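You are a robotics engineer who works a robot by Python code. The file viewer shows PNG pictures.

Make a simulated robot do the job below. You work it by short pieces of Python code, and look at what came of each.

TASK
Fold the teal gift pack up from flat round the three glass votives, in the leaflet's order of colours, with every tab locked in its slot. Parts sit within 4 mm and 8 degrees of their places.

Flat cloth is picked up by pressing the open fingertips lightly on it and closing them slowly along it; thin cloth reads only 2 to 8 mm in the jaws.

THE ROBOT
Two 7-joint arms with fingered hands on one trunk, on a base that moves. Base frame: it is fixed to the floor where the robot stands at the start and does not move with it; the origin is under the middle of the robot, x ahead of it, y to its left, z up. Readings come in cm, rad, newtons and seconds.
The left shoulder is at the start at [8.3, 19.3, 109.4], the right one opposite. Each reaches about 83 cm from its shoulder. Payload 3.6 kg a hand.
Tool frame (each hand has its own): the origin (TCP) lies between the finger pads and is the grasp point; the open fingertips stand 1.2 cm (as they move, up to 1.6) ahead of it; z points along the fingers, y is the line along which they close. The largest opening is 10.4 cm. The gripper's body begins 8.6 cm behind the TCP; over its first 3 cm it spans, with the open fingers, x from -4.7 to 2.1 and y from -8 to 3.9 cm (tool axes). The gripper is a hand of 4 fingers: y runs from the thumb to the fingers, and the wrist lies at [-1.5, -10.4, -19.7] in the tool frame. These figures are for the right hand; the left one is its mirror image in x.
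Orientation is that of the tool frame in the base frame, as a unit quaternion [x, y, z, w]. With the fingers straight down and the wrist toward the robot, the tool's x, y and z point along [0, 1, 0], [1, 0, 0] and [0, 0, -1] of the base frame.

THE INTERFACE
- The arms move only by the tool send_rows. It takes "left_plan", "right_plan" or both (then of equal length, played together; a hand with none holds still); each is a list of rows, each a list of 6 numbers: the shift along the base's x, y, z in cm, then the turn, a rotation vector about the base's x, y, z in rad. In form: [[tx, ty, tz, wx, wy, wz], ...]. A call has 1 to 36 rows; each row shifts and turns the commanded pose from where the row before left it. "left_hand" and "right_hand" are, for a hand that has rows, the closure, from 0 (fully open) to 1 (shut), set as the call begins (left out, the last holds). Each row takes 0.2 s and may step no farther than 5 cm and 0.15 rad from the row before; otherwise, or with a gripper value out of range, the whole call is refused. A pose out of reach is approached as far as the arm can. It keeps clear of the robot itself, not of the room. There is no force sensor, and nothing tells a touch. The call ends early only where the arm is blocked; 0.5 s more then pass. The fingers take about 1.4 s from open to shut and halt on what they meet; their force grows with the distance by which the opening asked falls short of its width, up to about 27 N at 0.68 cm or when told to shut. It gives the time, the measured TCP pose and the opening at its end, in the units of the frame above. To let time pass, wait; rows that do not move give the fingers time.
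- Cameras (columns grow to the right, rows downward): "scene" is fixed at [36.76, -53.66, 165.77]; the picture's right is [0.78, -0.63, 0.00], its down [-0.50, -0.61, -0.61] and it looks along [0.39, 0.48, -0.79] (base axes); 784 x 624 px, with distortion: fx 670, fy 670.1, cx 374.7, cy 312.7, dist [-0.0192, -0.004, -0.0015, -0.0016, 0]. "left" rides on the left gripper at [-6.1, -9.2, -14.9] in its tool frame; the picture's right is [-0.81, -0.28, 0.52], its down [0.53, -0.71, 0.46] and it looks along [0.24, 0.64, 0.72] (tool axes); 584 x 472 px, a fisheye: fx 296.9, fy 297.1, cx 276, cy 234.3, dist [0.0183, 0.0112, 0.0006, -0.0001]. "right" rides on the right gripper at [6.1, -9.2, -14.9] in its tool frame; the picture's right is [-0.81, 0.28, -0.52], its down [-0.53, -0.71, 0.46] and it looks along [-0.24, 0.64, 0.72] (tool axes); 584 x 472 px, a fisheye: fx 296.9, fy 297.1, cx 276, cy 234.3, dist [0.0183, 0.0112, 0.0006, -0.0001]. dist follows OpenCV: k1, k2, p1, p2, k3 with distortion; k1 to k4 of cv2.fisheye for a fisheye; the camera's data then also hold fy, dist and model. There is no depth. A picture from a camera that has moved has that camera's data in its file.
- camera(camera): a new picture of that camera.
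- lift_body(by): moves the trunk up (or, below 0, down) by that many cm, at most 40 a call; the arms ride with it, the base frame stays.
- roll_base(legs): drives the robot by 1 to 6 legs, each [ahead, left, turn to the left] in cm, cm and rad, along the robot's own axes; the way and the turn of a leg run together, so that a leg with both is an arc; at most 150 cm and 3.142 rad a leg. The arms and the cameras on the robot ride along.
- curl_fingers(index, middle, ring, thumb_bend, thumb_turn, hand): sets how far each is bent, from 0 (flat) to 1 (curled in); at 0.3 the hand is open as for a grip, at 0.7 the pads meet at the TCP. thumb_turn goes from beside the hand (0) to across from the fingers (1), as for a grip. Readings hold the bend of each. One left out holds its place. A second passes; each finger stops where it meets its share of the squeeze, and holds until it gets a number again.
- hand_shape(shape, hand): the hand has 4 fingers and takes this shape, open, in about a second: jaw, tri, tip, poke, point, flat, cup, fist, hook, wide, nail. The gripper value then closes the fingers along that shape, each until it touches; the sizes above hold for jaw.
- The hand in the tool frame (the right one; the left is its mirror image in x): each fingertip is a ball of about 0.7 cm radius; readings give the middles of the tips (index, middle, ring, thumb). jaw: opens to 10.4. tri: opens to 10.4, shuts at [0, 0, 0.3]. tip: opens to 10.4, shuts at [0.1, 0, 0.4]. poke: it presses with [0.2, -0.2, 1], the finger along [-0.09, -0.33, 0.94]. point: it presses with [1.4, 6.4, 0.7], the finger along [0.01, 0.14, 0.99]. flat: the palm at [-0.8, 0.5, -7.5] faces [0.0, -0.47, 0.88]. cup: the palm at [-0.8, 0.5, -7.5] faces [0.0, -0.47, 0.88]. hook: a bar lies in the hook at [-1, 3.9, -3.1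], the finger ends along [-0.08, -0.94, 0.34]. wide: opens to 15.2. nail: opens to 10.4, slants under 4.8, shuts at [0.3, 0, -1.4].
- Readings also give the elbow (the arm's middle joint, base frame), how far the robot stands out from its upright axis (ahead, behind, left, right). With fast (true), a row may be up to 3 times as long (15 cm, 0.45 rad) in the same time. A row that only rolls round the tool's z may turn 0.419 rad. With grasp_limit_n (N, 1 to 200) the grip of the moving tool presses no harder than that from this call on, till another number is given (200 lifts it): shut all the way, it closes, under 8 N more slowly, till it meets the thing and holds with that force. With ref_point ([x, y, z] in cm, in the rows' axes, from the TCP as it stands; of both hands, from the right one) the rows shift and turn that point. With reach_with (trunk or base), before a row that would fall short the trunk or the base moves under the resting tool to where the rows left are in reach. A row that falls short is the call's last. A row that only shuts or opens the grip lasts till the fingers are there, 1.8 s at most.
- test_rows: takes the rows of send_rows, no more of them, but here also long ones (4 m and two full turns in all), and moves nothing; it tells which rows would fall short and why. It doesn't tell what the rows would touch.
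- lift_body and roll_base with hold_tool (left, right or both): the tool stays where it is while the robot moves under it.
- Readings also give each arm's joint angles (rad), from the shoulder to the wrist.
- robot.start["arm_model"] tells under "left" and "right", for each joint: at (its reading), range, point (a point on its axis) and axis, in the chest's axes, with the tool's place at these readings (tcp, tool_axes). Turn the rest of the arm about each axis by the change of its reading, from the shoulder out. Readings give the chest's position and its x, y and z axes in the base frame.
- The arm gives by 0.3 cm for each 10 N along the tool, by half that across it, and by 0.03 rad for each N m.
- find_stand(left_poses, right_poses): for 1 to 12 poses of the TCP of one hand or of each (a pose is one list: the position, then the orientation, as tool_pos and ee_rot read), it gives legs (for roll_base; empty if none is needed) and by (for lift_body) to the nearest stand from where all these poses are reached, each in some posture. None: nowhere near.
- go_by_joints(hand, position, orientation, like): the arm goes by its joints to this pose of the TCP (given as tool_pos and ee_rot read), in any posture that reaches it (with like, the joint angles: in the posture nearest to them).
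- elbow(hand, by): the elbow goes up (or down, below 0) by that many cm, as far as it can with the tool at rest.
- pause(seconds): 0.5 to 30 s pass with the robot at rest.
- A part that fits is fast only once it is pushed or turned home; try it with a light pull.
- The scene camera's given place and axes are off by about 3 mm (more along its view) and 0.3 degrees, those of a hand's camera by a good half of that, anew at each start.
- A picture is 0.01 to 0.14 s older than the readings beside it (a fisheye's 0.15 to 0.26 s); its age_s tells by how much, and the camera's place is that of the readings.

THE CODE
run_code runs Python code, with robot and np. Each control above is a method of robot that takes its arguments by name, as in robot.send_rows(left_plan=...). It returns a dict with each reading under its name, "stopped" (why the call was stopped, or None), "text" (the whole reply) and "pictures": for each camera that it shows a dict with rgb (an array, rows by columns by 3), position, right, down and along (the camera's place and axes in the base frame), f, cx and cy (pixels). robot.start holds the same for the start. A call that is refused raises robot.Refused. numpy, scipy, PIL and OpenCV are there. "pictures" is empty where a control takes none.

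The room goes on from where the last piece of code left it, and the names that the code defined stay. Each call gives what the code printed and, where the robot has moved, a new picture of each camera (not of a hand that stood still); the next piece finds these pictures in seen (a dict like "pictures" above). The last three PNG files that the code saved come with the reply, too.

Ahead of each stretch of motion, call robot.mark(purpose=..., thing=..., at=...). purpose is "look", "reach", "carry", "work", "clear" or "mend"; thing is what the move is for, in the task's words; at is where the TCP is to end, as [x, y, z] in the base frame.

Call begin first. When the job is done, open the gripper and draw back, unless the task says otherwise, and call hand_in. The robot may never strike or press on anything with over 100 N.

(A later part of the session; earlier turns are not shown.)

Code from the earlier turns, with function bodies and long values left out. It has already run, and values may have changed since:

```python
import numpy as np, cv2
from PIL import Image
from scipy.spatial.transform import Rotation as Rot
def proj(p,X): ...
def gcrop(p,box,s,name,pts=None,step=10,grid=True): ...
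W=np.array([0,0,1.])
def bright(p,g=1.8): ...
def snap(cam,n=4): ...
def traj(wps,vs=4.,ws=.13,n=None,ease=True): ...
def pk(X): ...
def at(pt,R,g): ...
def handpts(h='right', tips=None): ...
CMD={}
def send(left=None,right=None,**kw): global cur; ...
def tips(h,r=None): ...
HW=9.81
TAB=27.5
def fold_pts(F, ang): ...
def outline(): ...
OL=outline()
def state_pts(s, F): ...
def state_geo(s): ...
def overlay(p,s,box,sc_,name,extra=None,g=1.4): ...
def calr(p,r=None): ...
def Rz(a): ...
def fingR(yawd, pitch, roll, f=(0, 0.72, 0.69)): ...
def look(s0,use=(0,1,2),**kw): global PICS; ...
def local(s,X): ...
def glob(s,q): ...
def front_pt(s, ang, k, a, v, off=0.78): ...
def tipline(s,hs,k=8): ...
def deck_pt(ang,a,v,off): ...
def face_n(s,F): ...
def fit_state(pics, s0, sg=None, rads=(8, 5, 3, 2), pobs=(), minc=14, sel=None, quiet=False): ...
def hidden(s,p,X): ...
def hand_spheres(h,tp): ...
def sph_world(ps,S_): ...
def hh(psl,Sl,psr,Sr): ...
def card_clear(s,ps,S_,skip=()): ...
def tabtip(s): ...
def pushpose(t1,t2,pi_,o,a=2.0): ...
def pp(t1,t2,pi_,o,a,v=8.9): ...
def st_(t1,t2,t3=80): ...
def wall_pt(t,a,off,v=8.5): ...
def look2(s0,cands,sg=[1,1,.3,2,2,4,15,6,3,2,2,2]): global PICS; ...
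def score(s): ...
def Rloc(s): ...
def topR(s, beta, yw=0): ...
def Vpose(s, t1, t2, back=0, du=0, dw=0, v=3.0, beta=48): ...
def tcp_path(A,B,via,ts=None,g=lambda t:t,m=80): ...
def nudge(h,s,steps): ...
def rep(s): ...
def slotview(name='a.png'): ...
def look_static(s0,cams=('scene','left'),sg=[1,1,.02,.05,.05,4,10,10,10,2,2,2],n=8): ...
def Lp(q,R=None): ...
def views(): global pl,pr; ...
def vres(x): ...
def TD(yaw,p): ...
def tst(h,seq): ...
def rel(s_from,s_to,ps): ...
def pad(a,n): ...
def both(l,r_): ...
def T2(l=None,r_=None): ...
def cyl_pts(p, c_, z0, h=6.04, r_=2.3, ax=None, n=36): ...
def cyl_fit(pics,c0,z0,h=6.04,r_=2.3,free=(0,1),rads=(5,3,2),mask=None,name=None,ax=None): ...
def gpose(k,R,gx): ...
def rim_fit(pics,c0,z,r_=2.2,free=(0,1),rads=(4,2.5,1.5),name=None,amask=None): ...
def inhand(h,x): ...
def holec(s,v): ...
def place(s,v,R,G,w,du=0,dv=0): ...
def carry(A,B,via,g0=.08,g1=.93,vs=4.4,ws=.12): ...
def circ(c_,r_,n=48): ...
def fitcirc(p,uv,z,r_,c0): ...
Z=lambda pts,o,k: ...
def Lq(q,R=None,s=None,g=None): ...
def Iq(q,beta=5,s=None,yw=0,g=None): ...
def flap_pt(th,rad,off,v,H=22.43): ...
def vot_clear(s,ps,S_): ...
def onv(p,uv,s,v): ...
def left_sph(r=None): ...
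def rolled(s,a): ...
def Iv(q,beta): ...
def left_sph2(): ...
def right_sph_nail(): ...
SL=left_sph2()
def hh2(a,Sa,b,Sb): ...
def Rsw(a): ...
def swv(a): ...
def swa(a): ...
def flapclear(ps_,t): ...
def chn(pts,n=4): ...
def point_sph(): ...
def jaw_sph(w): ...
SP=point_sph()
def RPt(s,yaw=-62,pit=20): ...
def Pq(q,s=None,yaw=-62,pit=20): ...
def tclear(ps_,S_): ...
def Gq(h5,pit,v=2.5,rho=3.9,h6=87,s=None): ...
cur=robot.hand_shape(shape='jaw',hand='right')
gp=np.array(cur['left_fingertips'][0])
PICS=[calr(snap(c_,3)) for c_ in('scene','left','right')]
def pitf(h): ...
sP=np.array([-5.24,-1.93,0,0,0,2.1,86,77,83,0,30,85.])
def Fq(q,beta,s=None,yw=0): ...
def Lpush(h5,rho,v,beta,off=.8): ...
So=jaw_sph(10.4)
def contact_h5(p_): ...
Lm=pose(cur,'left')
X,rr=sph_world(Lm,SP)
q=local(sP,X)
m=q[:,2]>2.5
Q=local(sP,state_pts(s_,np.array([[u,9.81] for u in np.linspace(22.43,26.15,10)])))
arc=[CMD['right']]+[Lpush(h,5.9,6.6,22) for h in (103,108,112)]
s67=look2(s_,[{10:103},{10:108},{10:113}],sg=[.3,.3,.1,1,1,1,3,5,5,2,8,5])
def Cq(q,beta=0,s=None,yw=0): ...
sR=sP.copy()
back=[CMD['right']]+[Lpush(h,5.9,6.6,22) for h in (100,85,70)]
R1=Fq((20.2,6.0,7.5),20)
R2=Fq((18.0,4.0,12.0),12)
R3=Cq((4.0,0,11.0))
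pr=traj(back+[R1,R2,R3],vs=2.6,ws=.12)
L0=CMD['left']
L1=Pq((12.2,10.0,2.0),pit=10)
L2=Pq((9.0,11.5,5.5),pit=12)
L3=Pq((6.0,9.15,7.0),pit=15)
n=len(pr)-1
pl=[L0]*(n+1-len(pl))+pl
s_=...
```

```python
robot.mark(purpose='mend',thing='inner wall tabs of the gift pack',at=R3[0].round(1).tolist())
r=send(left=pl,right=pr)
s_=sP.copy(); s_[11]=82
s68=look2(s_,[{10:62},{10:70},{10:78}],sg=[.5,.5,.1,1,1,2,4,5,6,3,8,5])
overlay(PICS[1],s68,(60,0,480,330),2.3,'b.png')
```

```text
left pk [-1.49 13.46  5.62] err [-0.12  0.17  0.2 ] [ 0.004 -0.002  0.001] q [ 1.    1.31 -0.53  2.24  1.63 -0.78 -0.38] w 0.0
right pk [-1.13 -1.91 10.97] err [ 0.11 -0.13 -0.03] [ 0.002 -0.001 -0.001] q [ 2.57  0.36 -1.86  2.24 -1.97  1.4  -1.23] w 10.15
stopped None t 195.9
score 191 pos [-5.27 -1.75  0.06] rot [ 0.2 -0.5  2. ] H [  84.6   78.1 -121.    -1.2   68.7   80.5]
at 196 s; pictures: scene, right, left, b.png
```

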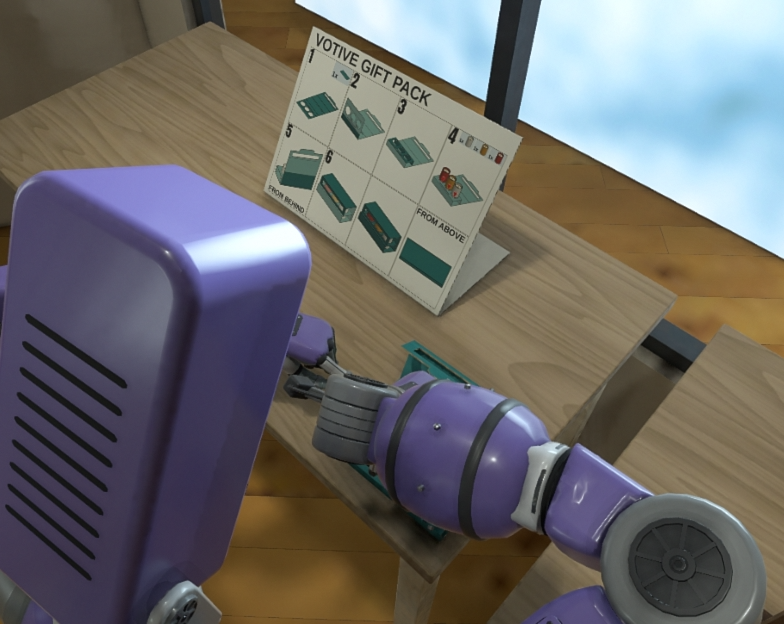

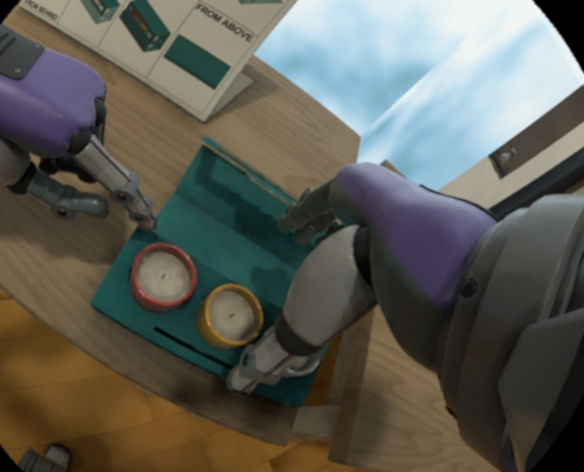

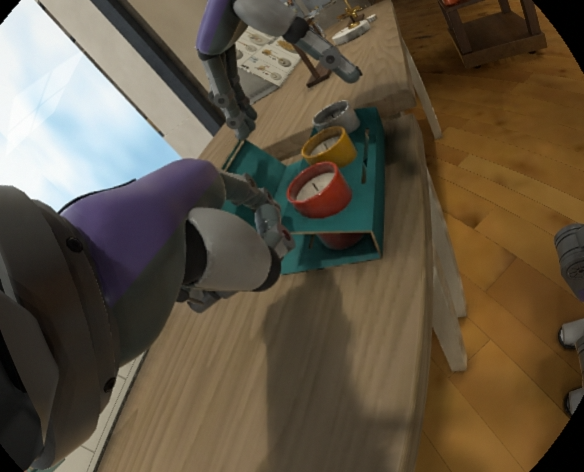

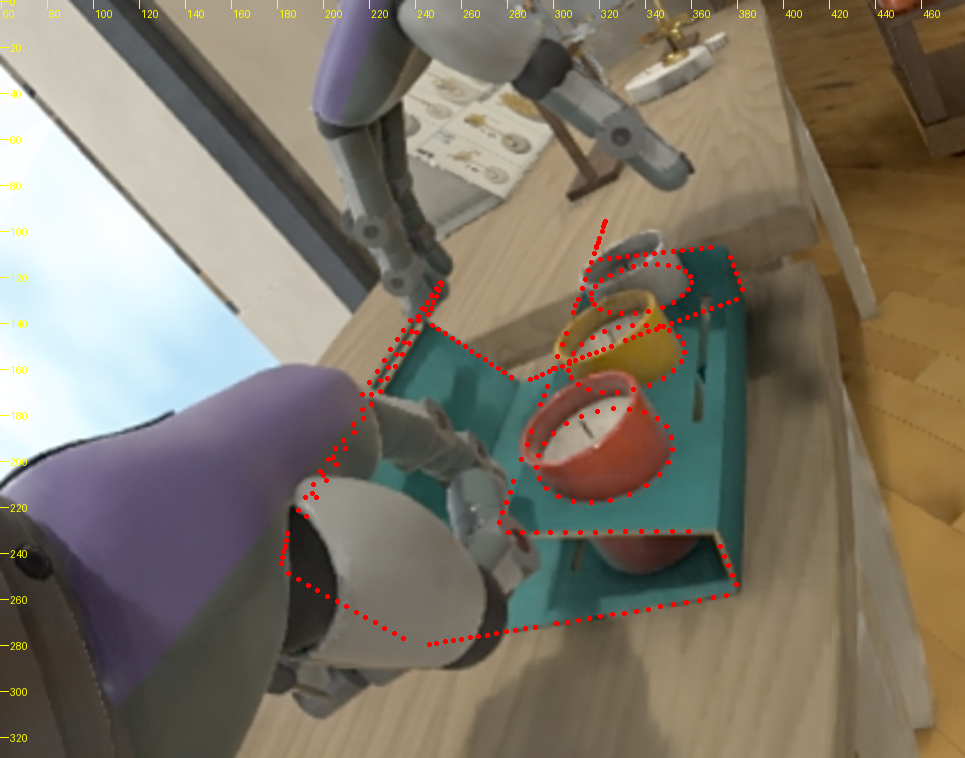

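```python
sP=np.array([-5.25,-1.88,0,0,0,2.05,86,77,83,0,69,81.])
L4=Pq((6.0,8.95,5.8),pit=15); L5=Pq((6.3,8.9,4.6),pit=15); L6=Pq((6.35,8.9,3.65),pit=15)
pl=traj([CMD['left'],L4,L5,L6],vs=.7,ws=.1)
R4=Cq((3.6,0,1.95))
pr=traj([CMD['right'],R4],vs=2,n=len(pl)-1)
print(len(pl),len(pr)); T2(pl,pr)
r=send(left=pl,right=pr)
s_=sP.copy(); s_[7]=92
s69=look2(s_,[{6:86,7:92},{6:83,7:95}],sg=[.5,.5,.1,1,1,2,4,5,.5,2,4,3])
print(local(s69,tips('left'))[0].round(2),local(s69,tips('right')).round(2))
gcrop(bright(PICS[1],1.5),(220,100,420,300),4.5,'b.png',step=20)
```

```text
8 8
every row is in reach
left pk [-0.92 13.25  2.23] err [0.09 0.14 0.16] [-0.003 -0.005 -0.003] q [ 0.95  1.26 -0.57  2.19  1.58 -0.74 -0.44] w 0.0
right pk [-1.42 -2.05  1.86] err [ 0.23 -0.3  -0.09] [ 0.    -0.003 -0.   ] q [ 2.38  0.3  -2.03  2.22 -2.25  1.37 -1.09] w 10.15
stopped None t 197.8
score 173 pos [-5.27 -1.87  0.12] rot [ 0.  -0.3  2.1] H [82.5 96.  83.  -1.6 69.5 79.2]
[6.58 8.85 3.86] [[ 9.68  0.23  1.4 ]
 [ 9.72 -1.26  1.28]
 [ 9.82 -3.1   1.75]
 [-2.1  -0.34  1.51]]
at 198 s; pictures: scene, right, left, b.png
```

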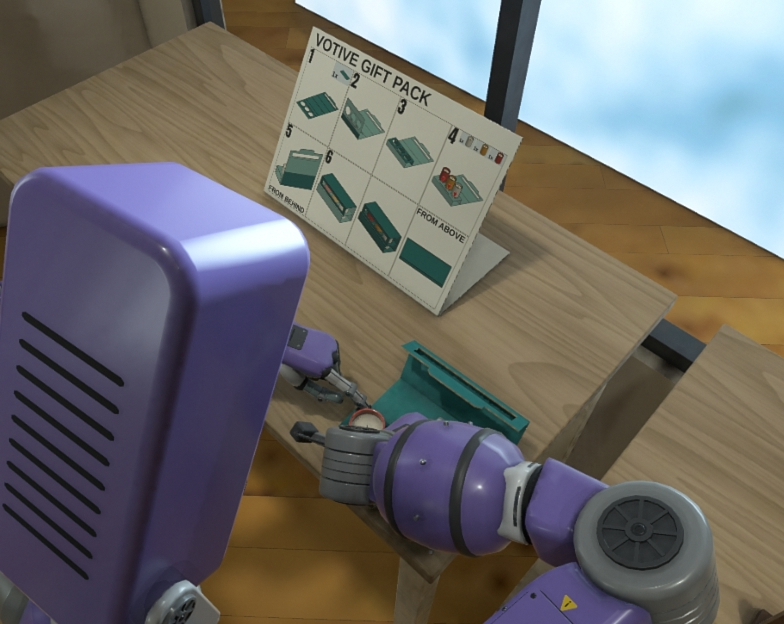

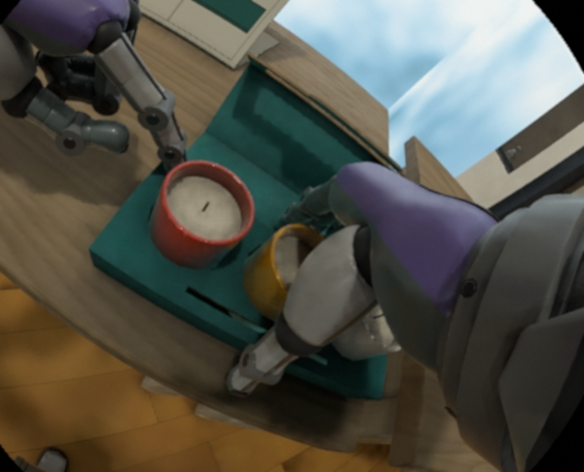

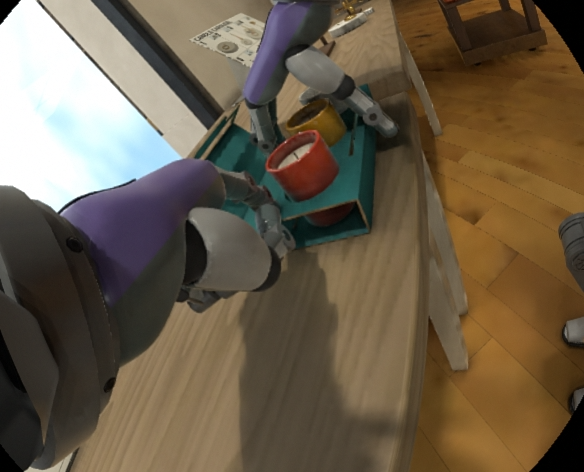

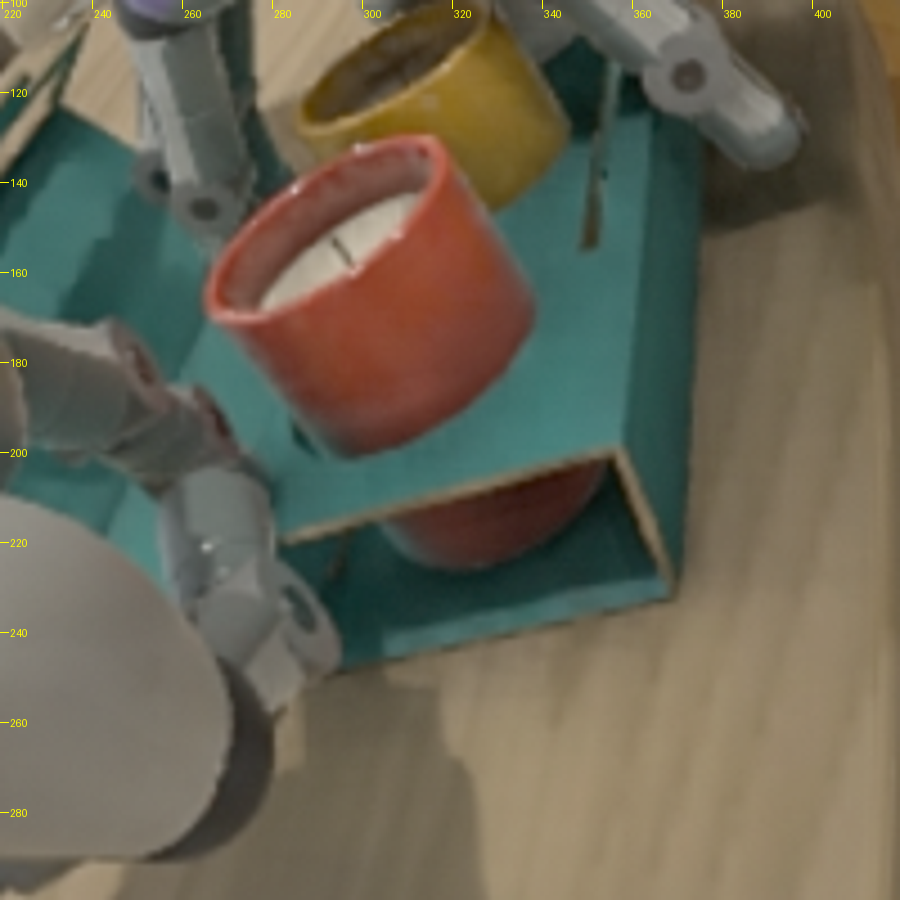

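```python
pr=nudge('right',sP,[(-.1,0,.05),(-.2,0,.1),(-.2,0,.1),(-.2,0,.1),(-.2,0,.1)])
r=send(right=pr,right_hand=0.30,grasp_limit_n=15)
s70=look2(s69,[{6:86,7:93},{6:83,7:96},{6:89,7:90}],sg=[.5,.5,.1,1,1,2,4,5,.5,2,4,3])
print(local(s70,tips('left'))[0].round(2),local(s70,tips('right')).round(2))
gcrop(bright(PICS[1],1.7),(240,160,390,270),6,'b.png',step=20)
```

```text
left pk [-0.98 13.16  2.32] err [0.03 0.06 0.25] [-0.006 -0.008 -0.002] q [ 0.95  1.26 -0.57  2.19  1.58 -0.74 -0.44] w 9.59
right pk [-1.6  -2.15  2.05] err [ 0.25 -0.39  0.  ] [ 0.002 -0.007  0.003] q [ 2.39  0.3  -2.03  2.24 -2.25  1.38 -1.08] w 7.55
stopped None t 199.3
score 222 pos [-5.03 -2.01  0.05] rot [-0.  -0.   2.6] H [83.6 94.9 83.  -0.3 69.3 79.2]
[6.26 8.88 4.02] [[ 7.51  0.25  1.63]
 [ 7.63 -1.39  1.61]
 [ 7.65 -3.18  1.97]
 [-0.99 -0.22  1.56]]
at 199 s; pictures: scene, right, left, b.png
```

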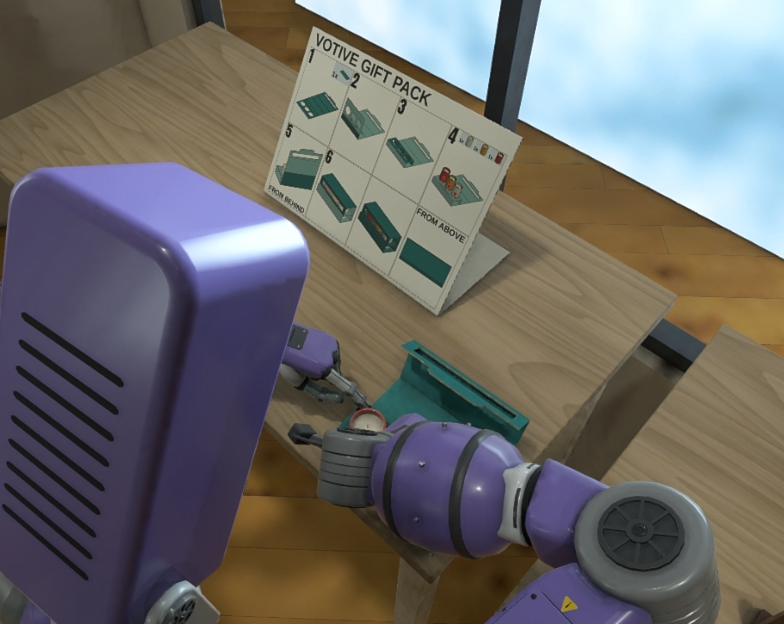

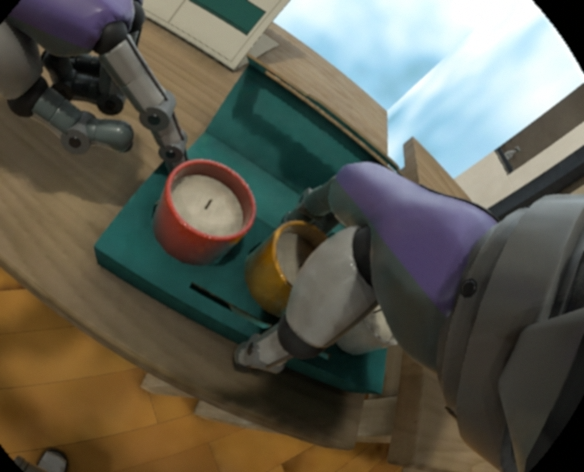

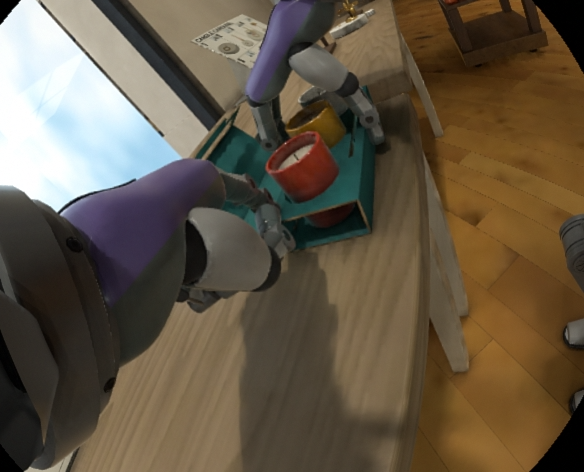

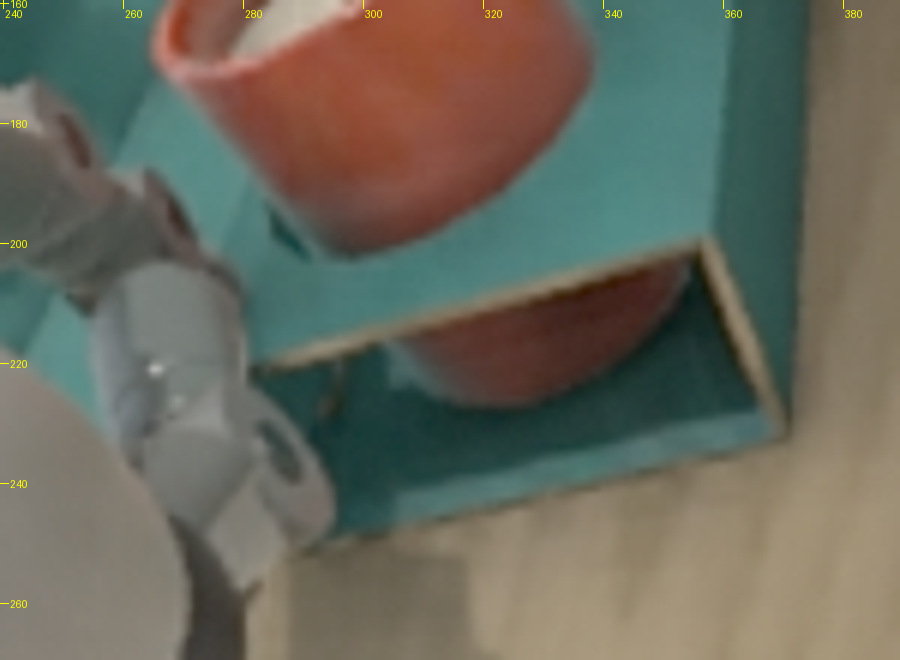

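```python
pL=calr(snap('left',10))
print(cur['left_fingertips'],cur['right_fingertips'],cur['right_bend'],cur['left_bend'])
print([ (round(a,2),round(b,2)) for a,b in OL[(OL[:,0]<-13)][:,:2]][:60])
sl=np.array([[u,v,0] for u in (7.05,7.5) for v in np.linspace(3,8,6)])
gcrop(bright(pL,2.2),(265,200,325,255),14,'a.png',step=10)
s_=sP.copy(); s_[6:9]=[87,93,88]
gcrop(bright(pL,2.2),(265,200,325,255),14,'b.png',step=10,pts=np.r_[glob(s_,sl),state_pts(s_,OL[:,:2])])
```

```text
[[-1.44, 6.35, -0.05], [1.03, -0.67, -5.64], [2.43, -1.01, -6.16], [-1.77, 3.03, -2.66]] [[0.57, 4.09, 0.39], [-1.07, 4.22, 0.41], [-2.85, 4.25, 0.05], [0.04, -4.41, 0.41]] [0.43, 0.43, 0.43, 0.39, 0.99] [0.29, 1.0, 1.0, 1.0, 0.87]
[(np.float64(-13.43), np.float64(-9.0)), (np.float64(-13.43), np.float64(-8.3)), (np.float64(-13.43), np.float64(-7.7)), (np.float64(-13.43), np.float64(-4.2)), (np.float64(-13.43), np.float64(-3.4)), (np.float64(-13.43), np.float64(-2.6)), (np.float64(-13.43), np.float64(-1.8)), (np.float64(-13.43), np.float64(1.8)), (np.float64(-13.43), np.float64(2.6)), (np.float64(-13.43), np.float64(3.4)), (np.float64(-13.43), np.float64(4.2)), (np.float64(-13.43), np.float64(7.7)), (np.float64(-13.43), np.float64(8.3)), (np.float64(-13.43), np.float64(9.0)), (np.float64(-13.62), np.float64(-6.5)), (np.float64(-13.62), np.float64(-6.0)), (np.float64(-13.62), np.float64(-5.5)), (np.float64(-13.62), np.float64(-0.5)), (np.float64(-13.62), np.float64(0.0)), (np.float64(-13.62), np.float64(0.5)), (np.float64(-13.62), np.float64(5.5)), (np.float64(-13.62), np.float64(6.0)), (np.float64(-13.62), np.float64(6.5))]
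at 199 s; pictures: a.png, b.png
```

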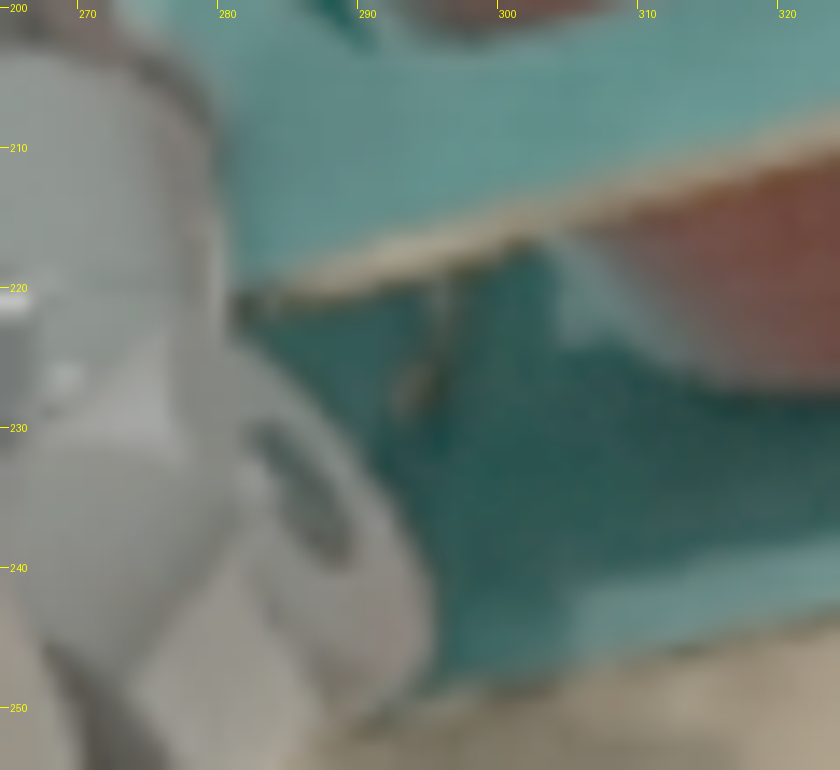

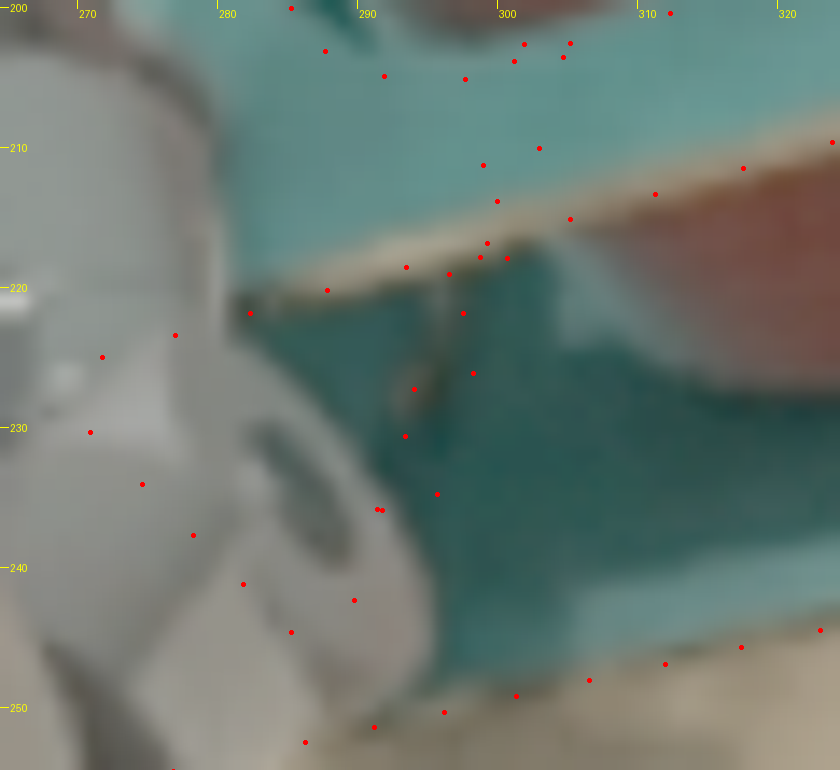

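```python
pl=nudge('left',sP,[(-.03,0,-.25),(-.06,0,-.5),(-.08,0,-.7),(-.08,0,-.7)])
r=send(left=pl)
print(cur['left_fingertips'][0],local(sP,tips('left'))[0].round(2),local(sP,tips('right')).round(2))
pL=calr(snap('left',10))
gcrop(bright(pL,2.2),(265,200,385,260),7.5,'a.png',step=10)
s71=look2(s70,[{6:86,7:93},{6:83,7:96},{6:89,7:90}],sg=[.5,.5,.1,1,1,2,4,5,.5,2,4,3])
```

```text
left pk [-1.   12.86  1.99] err [ 0.09 -0.24  0.62] [-0.02  -0.018  0.003] q [ 0.92  1.26 -0.57  2.18  1.59 -0.7  -0.46] w 9.59
right pk [-1.6  -2.15  2.03] err [ 0.25 -0.39 -0.02] [ 0.    -0.006  0.003] q [ 2.39  0.3  -2.03  2.24 -2.25  1.38 -1.08] w 7.45
stopped None t 200.6
[-1.34, 6.42, -0.11] [6.48 8.55 3.92] [[ 7.83  0.16  1.63]
 [ 7.98 -1.46  1.66]
 [ 7.89 -3.24  2.01]
 [-0.85 -0.36  1.6 ]]
Traceback (most recent call last):
  File "code160", line 4, in <module>
    pL=calr(snap('left',10))
  File "code32", line 53, in calr
    return cal(p) if p['cam']=='scene' else cam_at(p,best_pose(cur if r is None else r,p),CAL[p['cam']])
                                                     ~~~~~~~~~^^^^^^^^^^^^^^^^^^^^^^^^^^^
  File "code28", line 6, in best_pose
    b=pose(r,p['cam']); return (a[0]+b[0])/2,sl(a[1],b[1],.5)
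                                             ~~^^^^^^^^^^^^^^
TypeError: 'numpy.ndarray' object is not callable
at 201 s; pictures: scene
```

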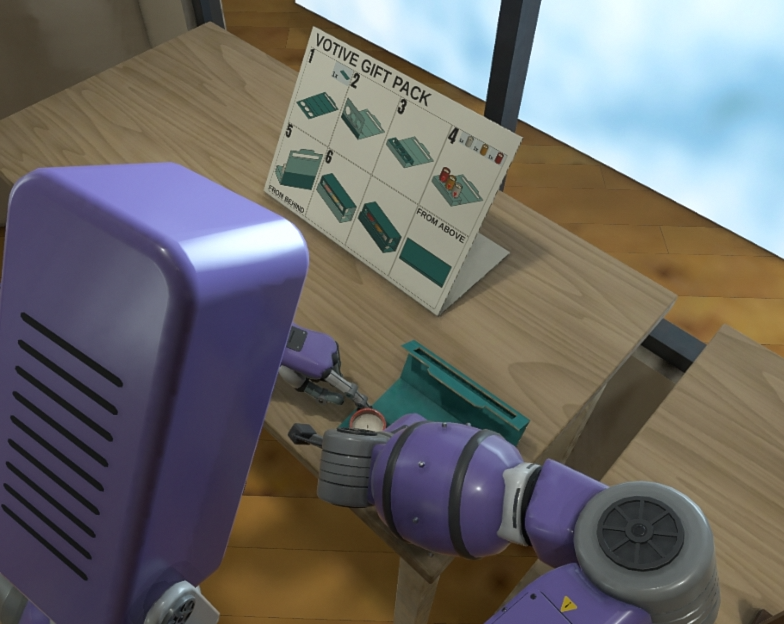

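```python
def sl(R0,R1_,t): return Rot.from_rotvec(t*Rot.from_matrix(R1_@R0.T).as_rotvec()).as_matrix()@R0
import types
used=set()
def names(co):
    s=set(co.co_names)
    for c in co.co_consts:
        if isinstance(c,types.CodeType): s|=names(c)
    return s
for k,v in list(globals().items()):
    if isinstance(v,types.FunctionType) and v.__globals__ is globals(): used|=names(v.__code__)
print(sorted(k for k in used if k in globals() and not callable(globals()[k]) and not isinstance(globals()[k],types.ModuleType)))
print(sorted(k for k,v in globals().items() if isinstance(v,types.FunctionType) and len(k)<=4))
pL=calr(snap('left',10))
gcrop(bright(pL,2.2),(265,200,385,260),7.5,'a.png',step=10)
s71=look2(s70,[{6:86,7:93},{6:83,7:96},{6:89,7:90}],sg=[.5,.5,.1,1,1,2,4,5,.5,2,4,3])
```

```text
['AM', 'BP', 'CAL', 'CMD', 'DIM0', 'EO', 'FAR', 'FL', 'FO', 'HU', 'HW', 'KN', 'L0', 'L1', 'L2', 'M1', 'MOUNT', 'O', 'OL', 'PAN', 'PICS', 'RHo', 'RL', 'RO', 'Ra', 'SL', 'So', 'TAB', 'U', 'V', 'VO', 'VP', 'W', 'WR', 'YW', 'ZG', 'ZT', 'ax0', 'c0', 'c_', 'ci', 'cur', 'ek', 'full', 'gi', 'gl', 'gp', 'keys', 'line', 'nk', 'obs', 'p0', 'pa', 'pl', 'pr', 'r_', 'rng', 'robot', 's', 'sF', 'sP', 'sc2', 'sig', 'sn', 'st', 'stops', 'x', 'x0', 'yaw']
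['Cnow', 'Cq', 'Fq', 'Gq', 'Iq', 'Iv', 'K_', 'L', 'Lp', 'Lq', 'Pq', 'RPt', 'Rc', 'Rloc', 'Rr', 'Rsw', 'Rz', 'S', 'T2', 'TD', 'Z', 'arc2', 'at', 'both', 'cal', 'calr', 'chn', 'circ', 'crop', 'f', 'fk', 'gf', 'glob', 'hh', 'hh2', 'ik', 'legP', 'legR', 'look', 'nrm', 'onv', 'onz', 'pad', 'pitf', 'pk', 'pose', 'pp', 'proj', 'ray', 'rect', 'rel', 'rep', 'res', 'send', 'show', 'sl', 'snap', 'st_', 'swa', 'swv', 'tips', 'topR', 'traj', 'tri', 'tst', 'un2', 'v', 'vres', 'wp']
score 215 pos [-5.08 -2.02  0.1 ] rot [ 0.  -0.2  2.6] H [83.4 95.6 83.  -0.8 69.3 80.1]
at 201 s; pictures: a.png
```

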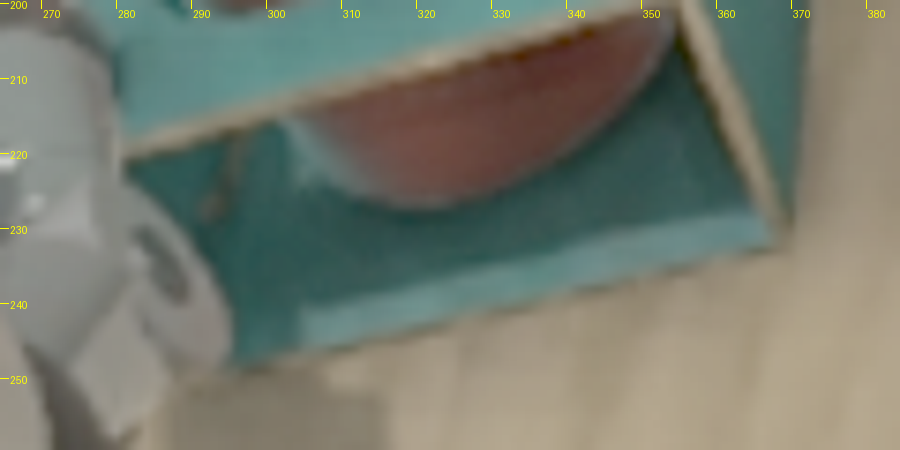

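```python
for k,v_ in list(globals().items()):
    if isinstance(v_,types.FunctionType) and v_.__globals__ is globals() and names(v_.__code__)&{'L0','L1','L2','pl','pr'}: print(k,end=' ')
print()
SPr=SP.copy(); SPr[:,0]*=-1; gpr=np.array([-gp[0],gp[1],gp[2]])
print(np.round(SP[:9],1).tolist()); print(np.round(SP[33:],1).tolist())
def Rv(deg): return Rot.from_rotvec([0,np.radians(deg),0]).as_matrix()   # >0: fingers lean back (tip toward robot)
def Kq(q,yaw,lean,pit=0,s=None):
    s=sP if s is None else s; return at(glob(s,q),Rloc(s)@Rv(lean)@TD(yaw,pit),gpr)
print((Rv(30)@TD(0,0))[:,2])
for yaw_ in (45,60,75,90):
    for lean in (20,28,36,44):
        for pit in (-10,0,10):
            k=Kq((16.45,6.5,.8),yaw_,lean,pit)
            X,rr=sph_world(k,SPr); wr=local(sP,X[0])
            c=card_clear(sP,k,SPr,skip=(55,56)); t=tclear(k,SPr)[:55].min()
            if c[0]>-.05 and t>.3: print(yaw_,lean,pit,'card',c,'table',t.round(1),'wrist',wr.round(0))
for yaw_ in (-62,-75,-90):
  for pit in (25,30,35,40):
    Lh=Pq((6.15,9.0,3.9),yaw=yaw_,pit=pit); o=[]
    for h4 in (40,60,80,90,100):
        s_=sP.copy(); s_[6:]=[86,94,87,h4,76,80]; X,rr=sph_world(Lh,SP); dm=99
        for a_,b_ in [(8.18,15.24),(15.24,22.43),(22.43,26.15)]:
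            Q=state_pts(s_,np.array([[a_+1e-4,0],[b_-1e-4,0],[a_+1e-4,1]]))-.1*W; e1=(Q[1]-Q[0])/(b_-a_); e2=Q[2]-Q[0]; nn=np.cross(e1,e2); Y=X-Q[0]
            dm=min(dm,(np.sqrt(np.maximum(np.maximum(-(Y@e1),Y@e1-(b_-a_)),0)**2+np.maximum(np.abs(Y@e2)-HW,0)**2+(Y@nn)**2)-.1-rr).min())
        o.append(round(dm,1))
    print('L',yaw_,pit,o,'table',tclear(Lh,SP).min().round(1),'vot',vot_clear(sP,Lh,SP))
```

```text
leg_pose legP views swv 
[[1.5, -10.4, -19.7, 5.5], [1.5, -7.1, -15.3, 4.5], [-6.1, -9.2, -14.9, 2.3], [1.3, -3.5, -11.0, 3.3], [2.7, 0.5, -7.5, 2.0], [-0.4, 0.5, -7.5, 2.0], [2.9, 2.2, -6.0, 1.7], [-0.6, 2.2, -6.0, 1.7], [-3.5, -11.0, -17.0, 1.2]]
[[-0.3, -3.0, -10.0, 1.7], [-0.6, -3.1, -8.2, 1.6], [-0.9, -3.1, -6.4, 1.4], [-1.2, -3.2, -4.6, 1.3], [-1.2, -3.2, -4.6, 1.3], [-1.4, -2.3, -3.8, 1.2], [-1.6, -1.4, -3.0, 1.1], [-1.8, -0.4, -2.2, 1.0], [-1.8, -0.4, -2.2, 1.0], [-1.9, 0.3, -2.1, 0.9], [-1.9, 1.0, -2.1, 0.9], [-2.0, 1.8, -2.0, 0.8], [-0.8, 2.5, -7.5, 1.0], [-1.0, 3.6, -6.3, 1.0], [-1.1, 4.6, -5.2, 1.0], [-1.3, 5.7, -4.0, 1.0], [-1.3, 5.7, -4.0, 1.0], [-1.3, 5.9, -3.2, 0.9], [-1.4, 6.0, -2.5, 0.9], [-1.4, 6.2, -1.7, 0.8], [-1.4, 6.2, -1.7, 0.8], [-1.4, 6.2, -1.1, 0.8], [-1.4, 6.3, -0.6, 0.7], [-1.4, 6.3, 0.0, 0.7]]
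[-0.5    0.    -0.866]
90 36 -10 card (0.0, 44) table 0.8 wrist [32. -6. 17.]
L -62 25 [np.float64(2.2), np.float64(1.4), np.float64(0.6), np.float64(0.1), np.float64(-0.3)] table 2.3 vot 0.6
L -62 30 [np.float64(2.5), np.float64(1.6), np.float64(1.0), np.float64(0.4), np.float64(-0.0)] table 1.7 vot 0.6
L -62 35 [np.float64(2.8), np.float64(1.8), np.float64(1.3), np.float64(0.7), np.float64(0.2)] table 1.1 vot 0.6
L -62 40 [np.float64(3.1), np.float64(2.1), np.float64(1.7), np.float64(0.9), np.float64(0.5)] table 0.3 vot 0.6
L -75 25 [np.float64(2.0), np.float64(1.7), np.float64(0.6), np.float64(0.1), np.float64(-0.2)] table 2.3 vot 0.6
L -75 30 [np.float64(2.3), np.float64(2.0), np.float64(1.0), np.float64(0.4), np.float64(0.1)] table 1.7 vot 0.6
L -75 35 [np.float64(2.7), np.float64(2.2), np.float64(1.3), np.float64(0.7), np.float64(0.3)] table 1.1 vot 0.6
L -75 40 [np.float64(3.0), np.float64(2.5), np.float64(1.6), np.float64(1.0), np.float64(0.5)] table 0.3 vot 0.6
L -90 25 [np.float64(1.9), np.float64(2.0), np.float64(0.5), np.float64(0.1), np.float64(-0.1)] table 2.3 vot 0.6
L -90 30 [np.float64(2.2), np.float64(2.3), np.float64(0.9), np.float64(0.4), np.float64(0.1)] table 1.7 vot 0.6
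L -90 35 [np.float64(2.5), np.float64(2.6), np.float64(1.2), np.float64(0.7), np.float64(0.2)] table 1.1 vot 0.6
L -90 40 [np.float64(2.8), np.float64(2.9), np.float64(1.4), np.float64(0.9), np.float64(0.2)] table 0.3 vot 0.6
at 201 s; pictures: none, as the robot has not moved
```

```python
Ra0=CMD['right']; Ra1=Cq((3.7,0,10.5)); Ra2=Cq((7.0,2.0,14.5),8)
prr=[Ra0,Ra0,Ra0]+traj([Ra0,Ra1,Ra2],vs=2.6,ws=.12)
La0=CMD['left']; La1=Pq((6.25,9.05,4.9),pit=17,yaw=-63); La2=Pq((6.15,9.1,5.2),pit=34,yaw=-72)
pll=traj([La0,La1,La2],vs=.8,ws=.09)
pll=[La0]*3+pll
pll,prr=both(pll,prr)
print(len(pll),min(hh2(b,So,a,SP)[0] for a,b in zip(pll,prr)),[card_clear(sP,b,So)[0] for b in prr])
T2(pll,prr)
robot.mark(purpose='clear',thing='tray of the gift pack',at=Ra2[0].round(1).tolist())
r=send(left=pll,right=prr,right_hand=0.0)
s_=sP.copy(); s_[6:9]=[86,94,87]
s72=look2(s_,[{6:86,7:93},{6:83,7:96},{6:89,7:90},{6:86,7:78}],sg=[.5,.5,.1,1,1,2,4,5,.5,2,4,3])
gcrop(bright(PICS[1],1.7),(220,130,420,290),4.5,'b.png',step=20)
```

```text
12 6.8 [0.7, 0.7, 0.7, 0.7, 0.7, 1.5, 2.5, 3.0, 3.1, 3.0, 3.2, 3.4]
every row is in reach
left pk [ 0.04 12.86  1.53] err [-0.08  0.14 -0.24] [ 0.001 -0.004  0.005] q [ 0.72  1.13 -0.38  1.95  2.19 -0.76 -1.24] w 9.59
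right pk [ 1.95  0.18 14.59] err [ 0.28 -0.18  0.09] [ 0.    -0.003  0.   ] q [ 2.58  0.32 -1.78  1.96 -1.72  1.37 -1.51] w 9.63
stopped None t 204.3
score 200 pos [-5.07 -1.96 -0.08] rot [ 0.  -0.4  2.7] H [84.5 94.1 86.9 -0.2 68.  80.3]
at 206 s; pictures: scene, right, left, b.png
```

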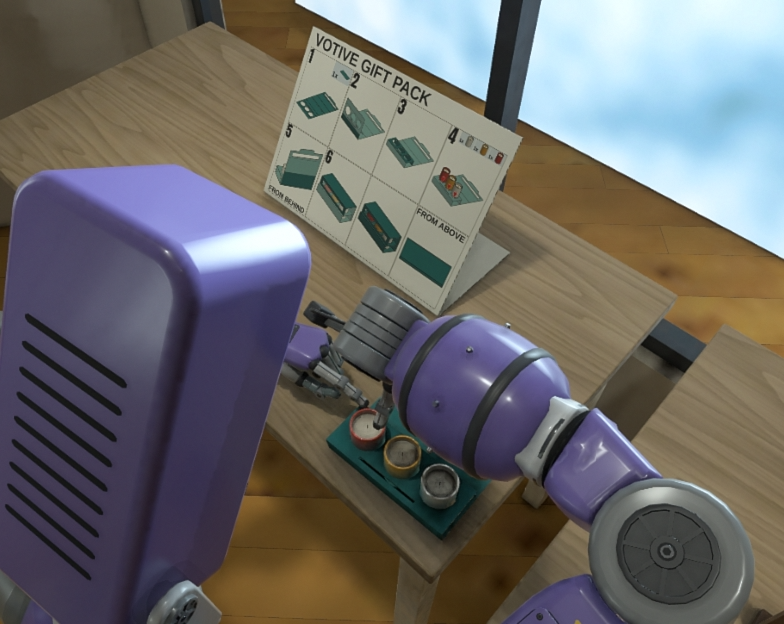

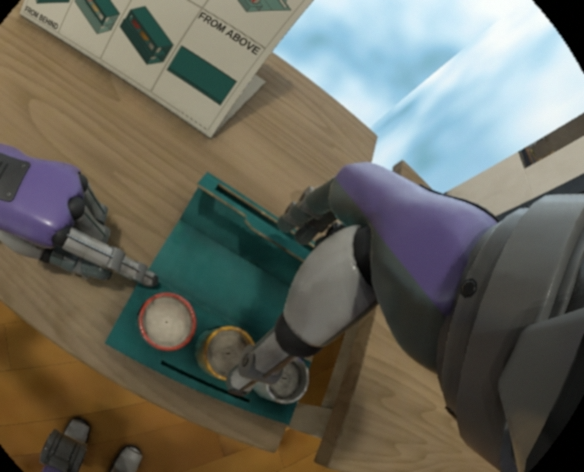

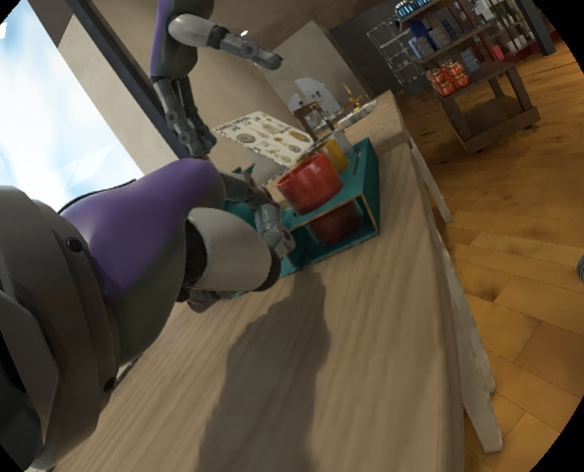

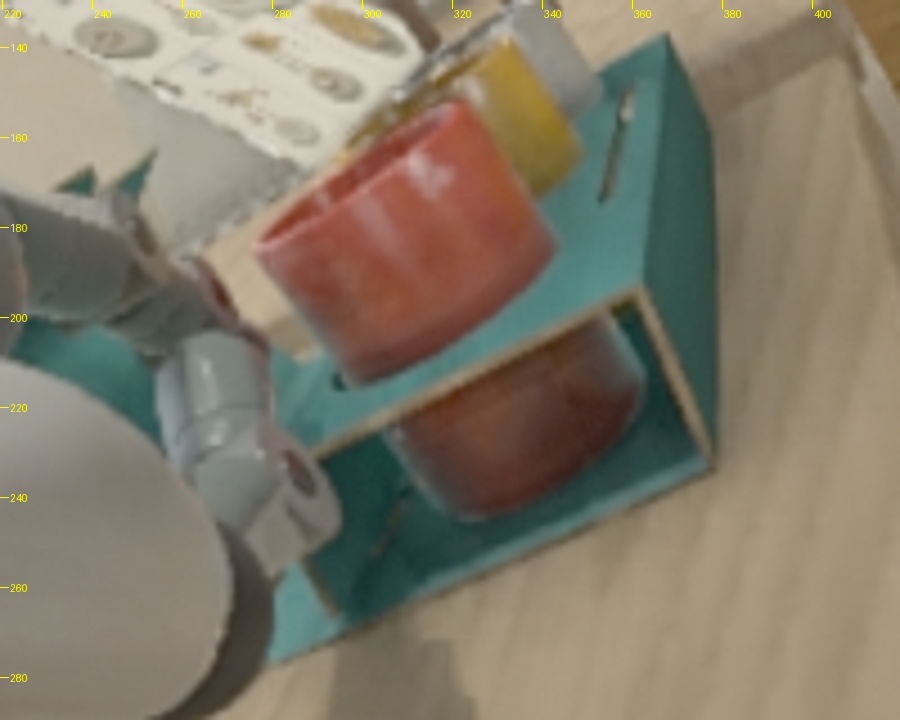

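```python
from scipy.ndimage import map_coordinates
def endview(p,s,name,v=9.81,u=(-1,9),w=(-1,4.5),k=85,g=1.7,marks=None):
    uu=np.arange(u[0],u[1],1/k); ww=np.arange(w[1],w[0],-1/k); Uu,Ww=np.meshgrid(uu,ww)
    X=glob(s,np.c_[Uu.ravel(),np.full(Uu.size,v),Ww.ravel()]); uv=proj(p,X); im=bright(p,g)['rgb'].astype(float)
    o=np.stack([map_coordinates(im[...,c],[uv[:,1],uv[:,0]],order=3) for c in range(3)],-1).reshape(*Uu.shape,3).clip(0,255).astype(np.uint8)
    I=Image.fromarray(o); from PIL import ImageDraw; d=ImageDraw.Draw(I)
    for a in range(int(np.ceil(u[0])),int(u[1])+1):
        for b in range(int(np.ceil(w[0])),int(w[1])+1):
            x_,y_=(a-u[0])*k,(w[1]-b)*k; d.ellipse([x_-1.5,y_-1.5,x_+1.5,y_+1.5],fill='yellow')
        d.text(((a-u[0])*k+2,2),str(a),fill='yellow')
    for b in range(int(np.ceil(w[0])),int(w[1])+1): d.text((2,(w[1]-b)*k),str(b),fill='yellow')
    if marks is not None:
        for a,b in marks: x_,y_=(a-u[0])*k,(w[1]-b)*k; d.ellipse([x_-2,y_-2,x_+2,y_+2],fill='red')
    if name: I.save(name)
    return o,uu,ww
pL2=calr(snap('left',10))
sP=np.array([-5.15,-1.95,0,0,0,2.5,85,94.5,86,0,68.5,80.5])
endview(pL,sP,'a.png'); endview(pL2,sP,'b.png')
```

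```text
at 209 s; pictures: a.png, b.png
```

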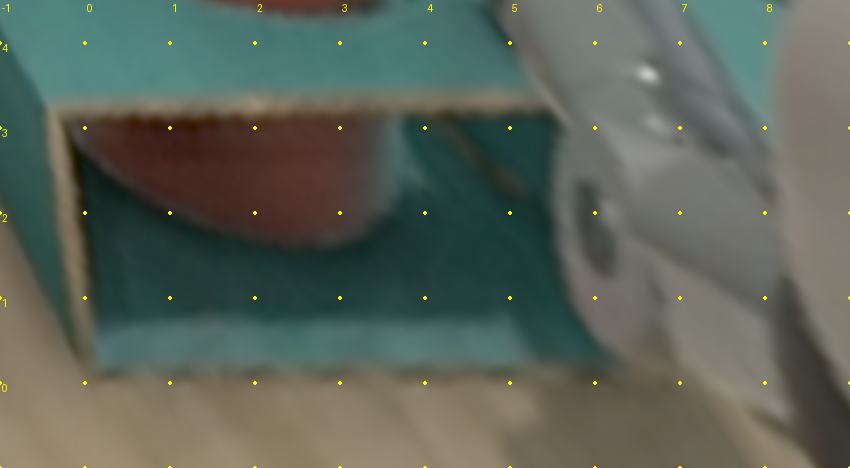

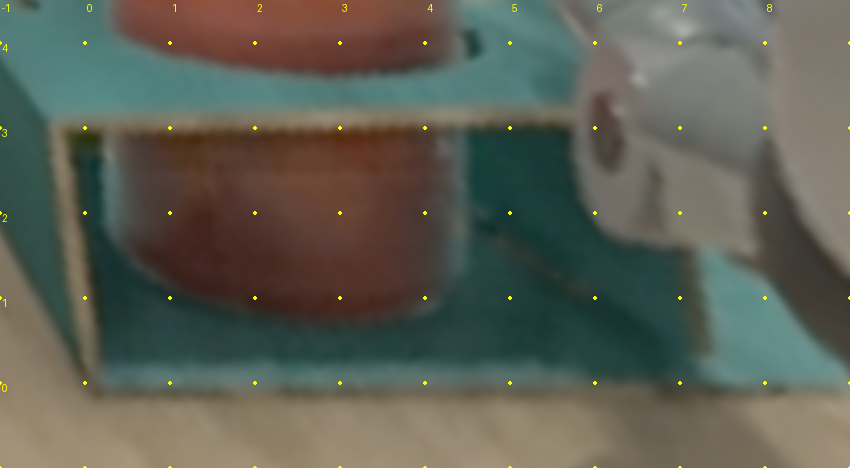

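```python
pL3=calr(snap('left',30))
print(local(sP,pL3['position']).round(1),local(sP,pL['position']).round(1))
q_=dict(pL3); a_=pL3['rgb'].astype(float); q_['rgb']=np.clip(a_*3.2,0,255).astype(np.uint8)
gcrop(q_,(280,225,330,275),18,'a.png',step=10)
s_=sP.copy(); s_[0]+=.08; s_[2]+=.02
ln=np.array([[u,v_,w] for (u,w) in ((7.05,0),(7.5,0)) for v_ in np.arange(4.5,9.9,.5)])
gcrop(q_,(280,225,330,275),18,'b.png',step=10,pts=glob(s_,ln))
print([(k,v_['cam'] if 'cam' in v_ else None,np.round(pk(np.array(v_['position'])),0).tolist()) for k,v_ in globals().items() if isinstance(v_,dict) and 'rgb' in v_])
print(SL if np.size(SL)<60 else np.shape(SL), TAB if np.size(TAB)<60 else np.shape(TAB))
```

```text
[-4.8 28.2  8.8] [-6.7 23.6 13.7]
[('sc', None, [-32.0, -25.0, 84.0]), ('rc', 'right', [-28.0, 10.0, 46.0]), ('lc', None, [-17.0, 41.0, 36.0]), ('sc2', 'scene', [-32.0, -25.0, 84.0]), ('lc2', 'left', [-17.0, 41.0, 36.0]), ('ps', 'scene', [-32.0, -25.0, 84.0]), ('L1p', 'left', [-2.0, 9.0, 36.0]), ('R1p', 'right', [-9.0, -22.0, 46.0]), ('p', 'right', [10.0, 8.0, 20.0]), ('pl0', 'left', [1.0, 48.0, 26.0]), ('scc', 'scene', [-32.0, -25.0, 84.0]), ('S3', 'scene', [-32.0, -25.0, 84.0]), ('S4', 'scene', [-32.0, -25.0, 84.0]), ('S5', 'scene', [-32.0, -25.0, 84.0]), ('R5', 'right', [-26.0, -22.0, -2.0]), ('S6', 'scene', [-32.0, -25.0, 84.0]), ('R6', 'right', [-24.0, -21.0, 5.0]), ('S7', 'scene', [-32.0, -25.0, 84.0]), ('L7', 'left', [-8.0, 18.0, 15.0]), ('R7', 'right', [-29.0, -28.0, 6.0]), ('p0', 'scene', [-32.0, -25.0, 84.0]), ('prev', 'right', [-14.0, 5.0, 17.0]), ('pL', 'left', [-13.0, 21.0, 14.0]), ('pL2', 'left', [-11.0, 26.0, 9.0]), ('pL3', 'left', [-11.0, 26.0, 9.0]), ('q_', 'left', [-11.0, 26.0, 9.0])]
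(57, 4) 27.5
at 216 s; pictures: a.png, b.png
```

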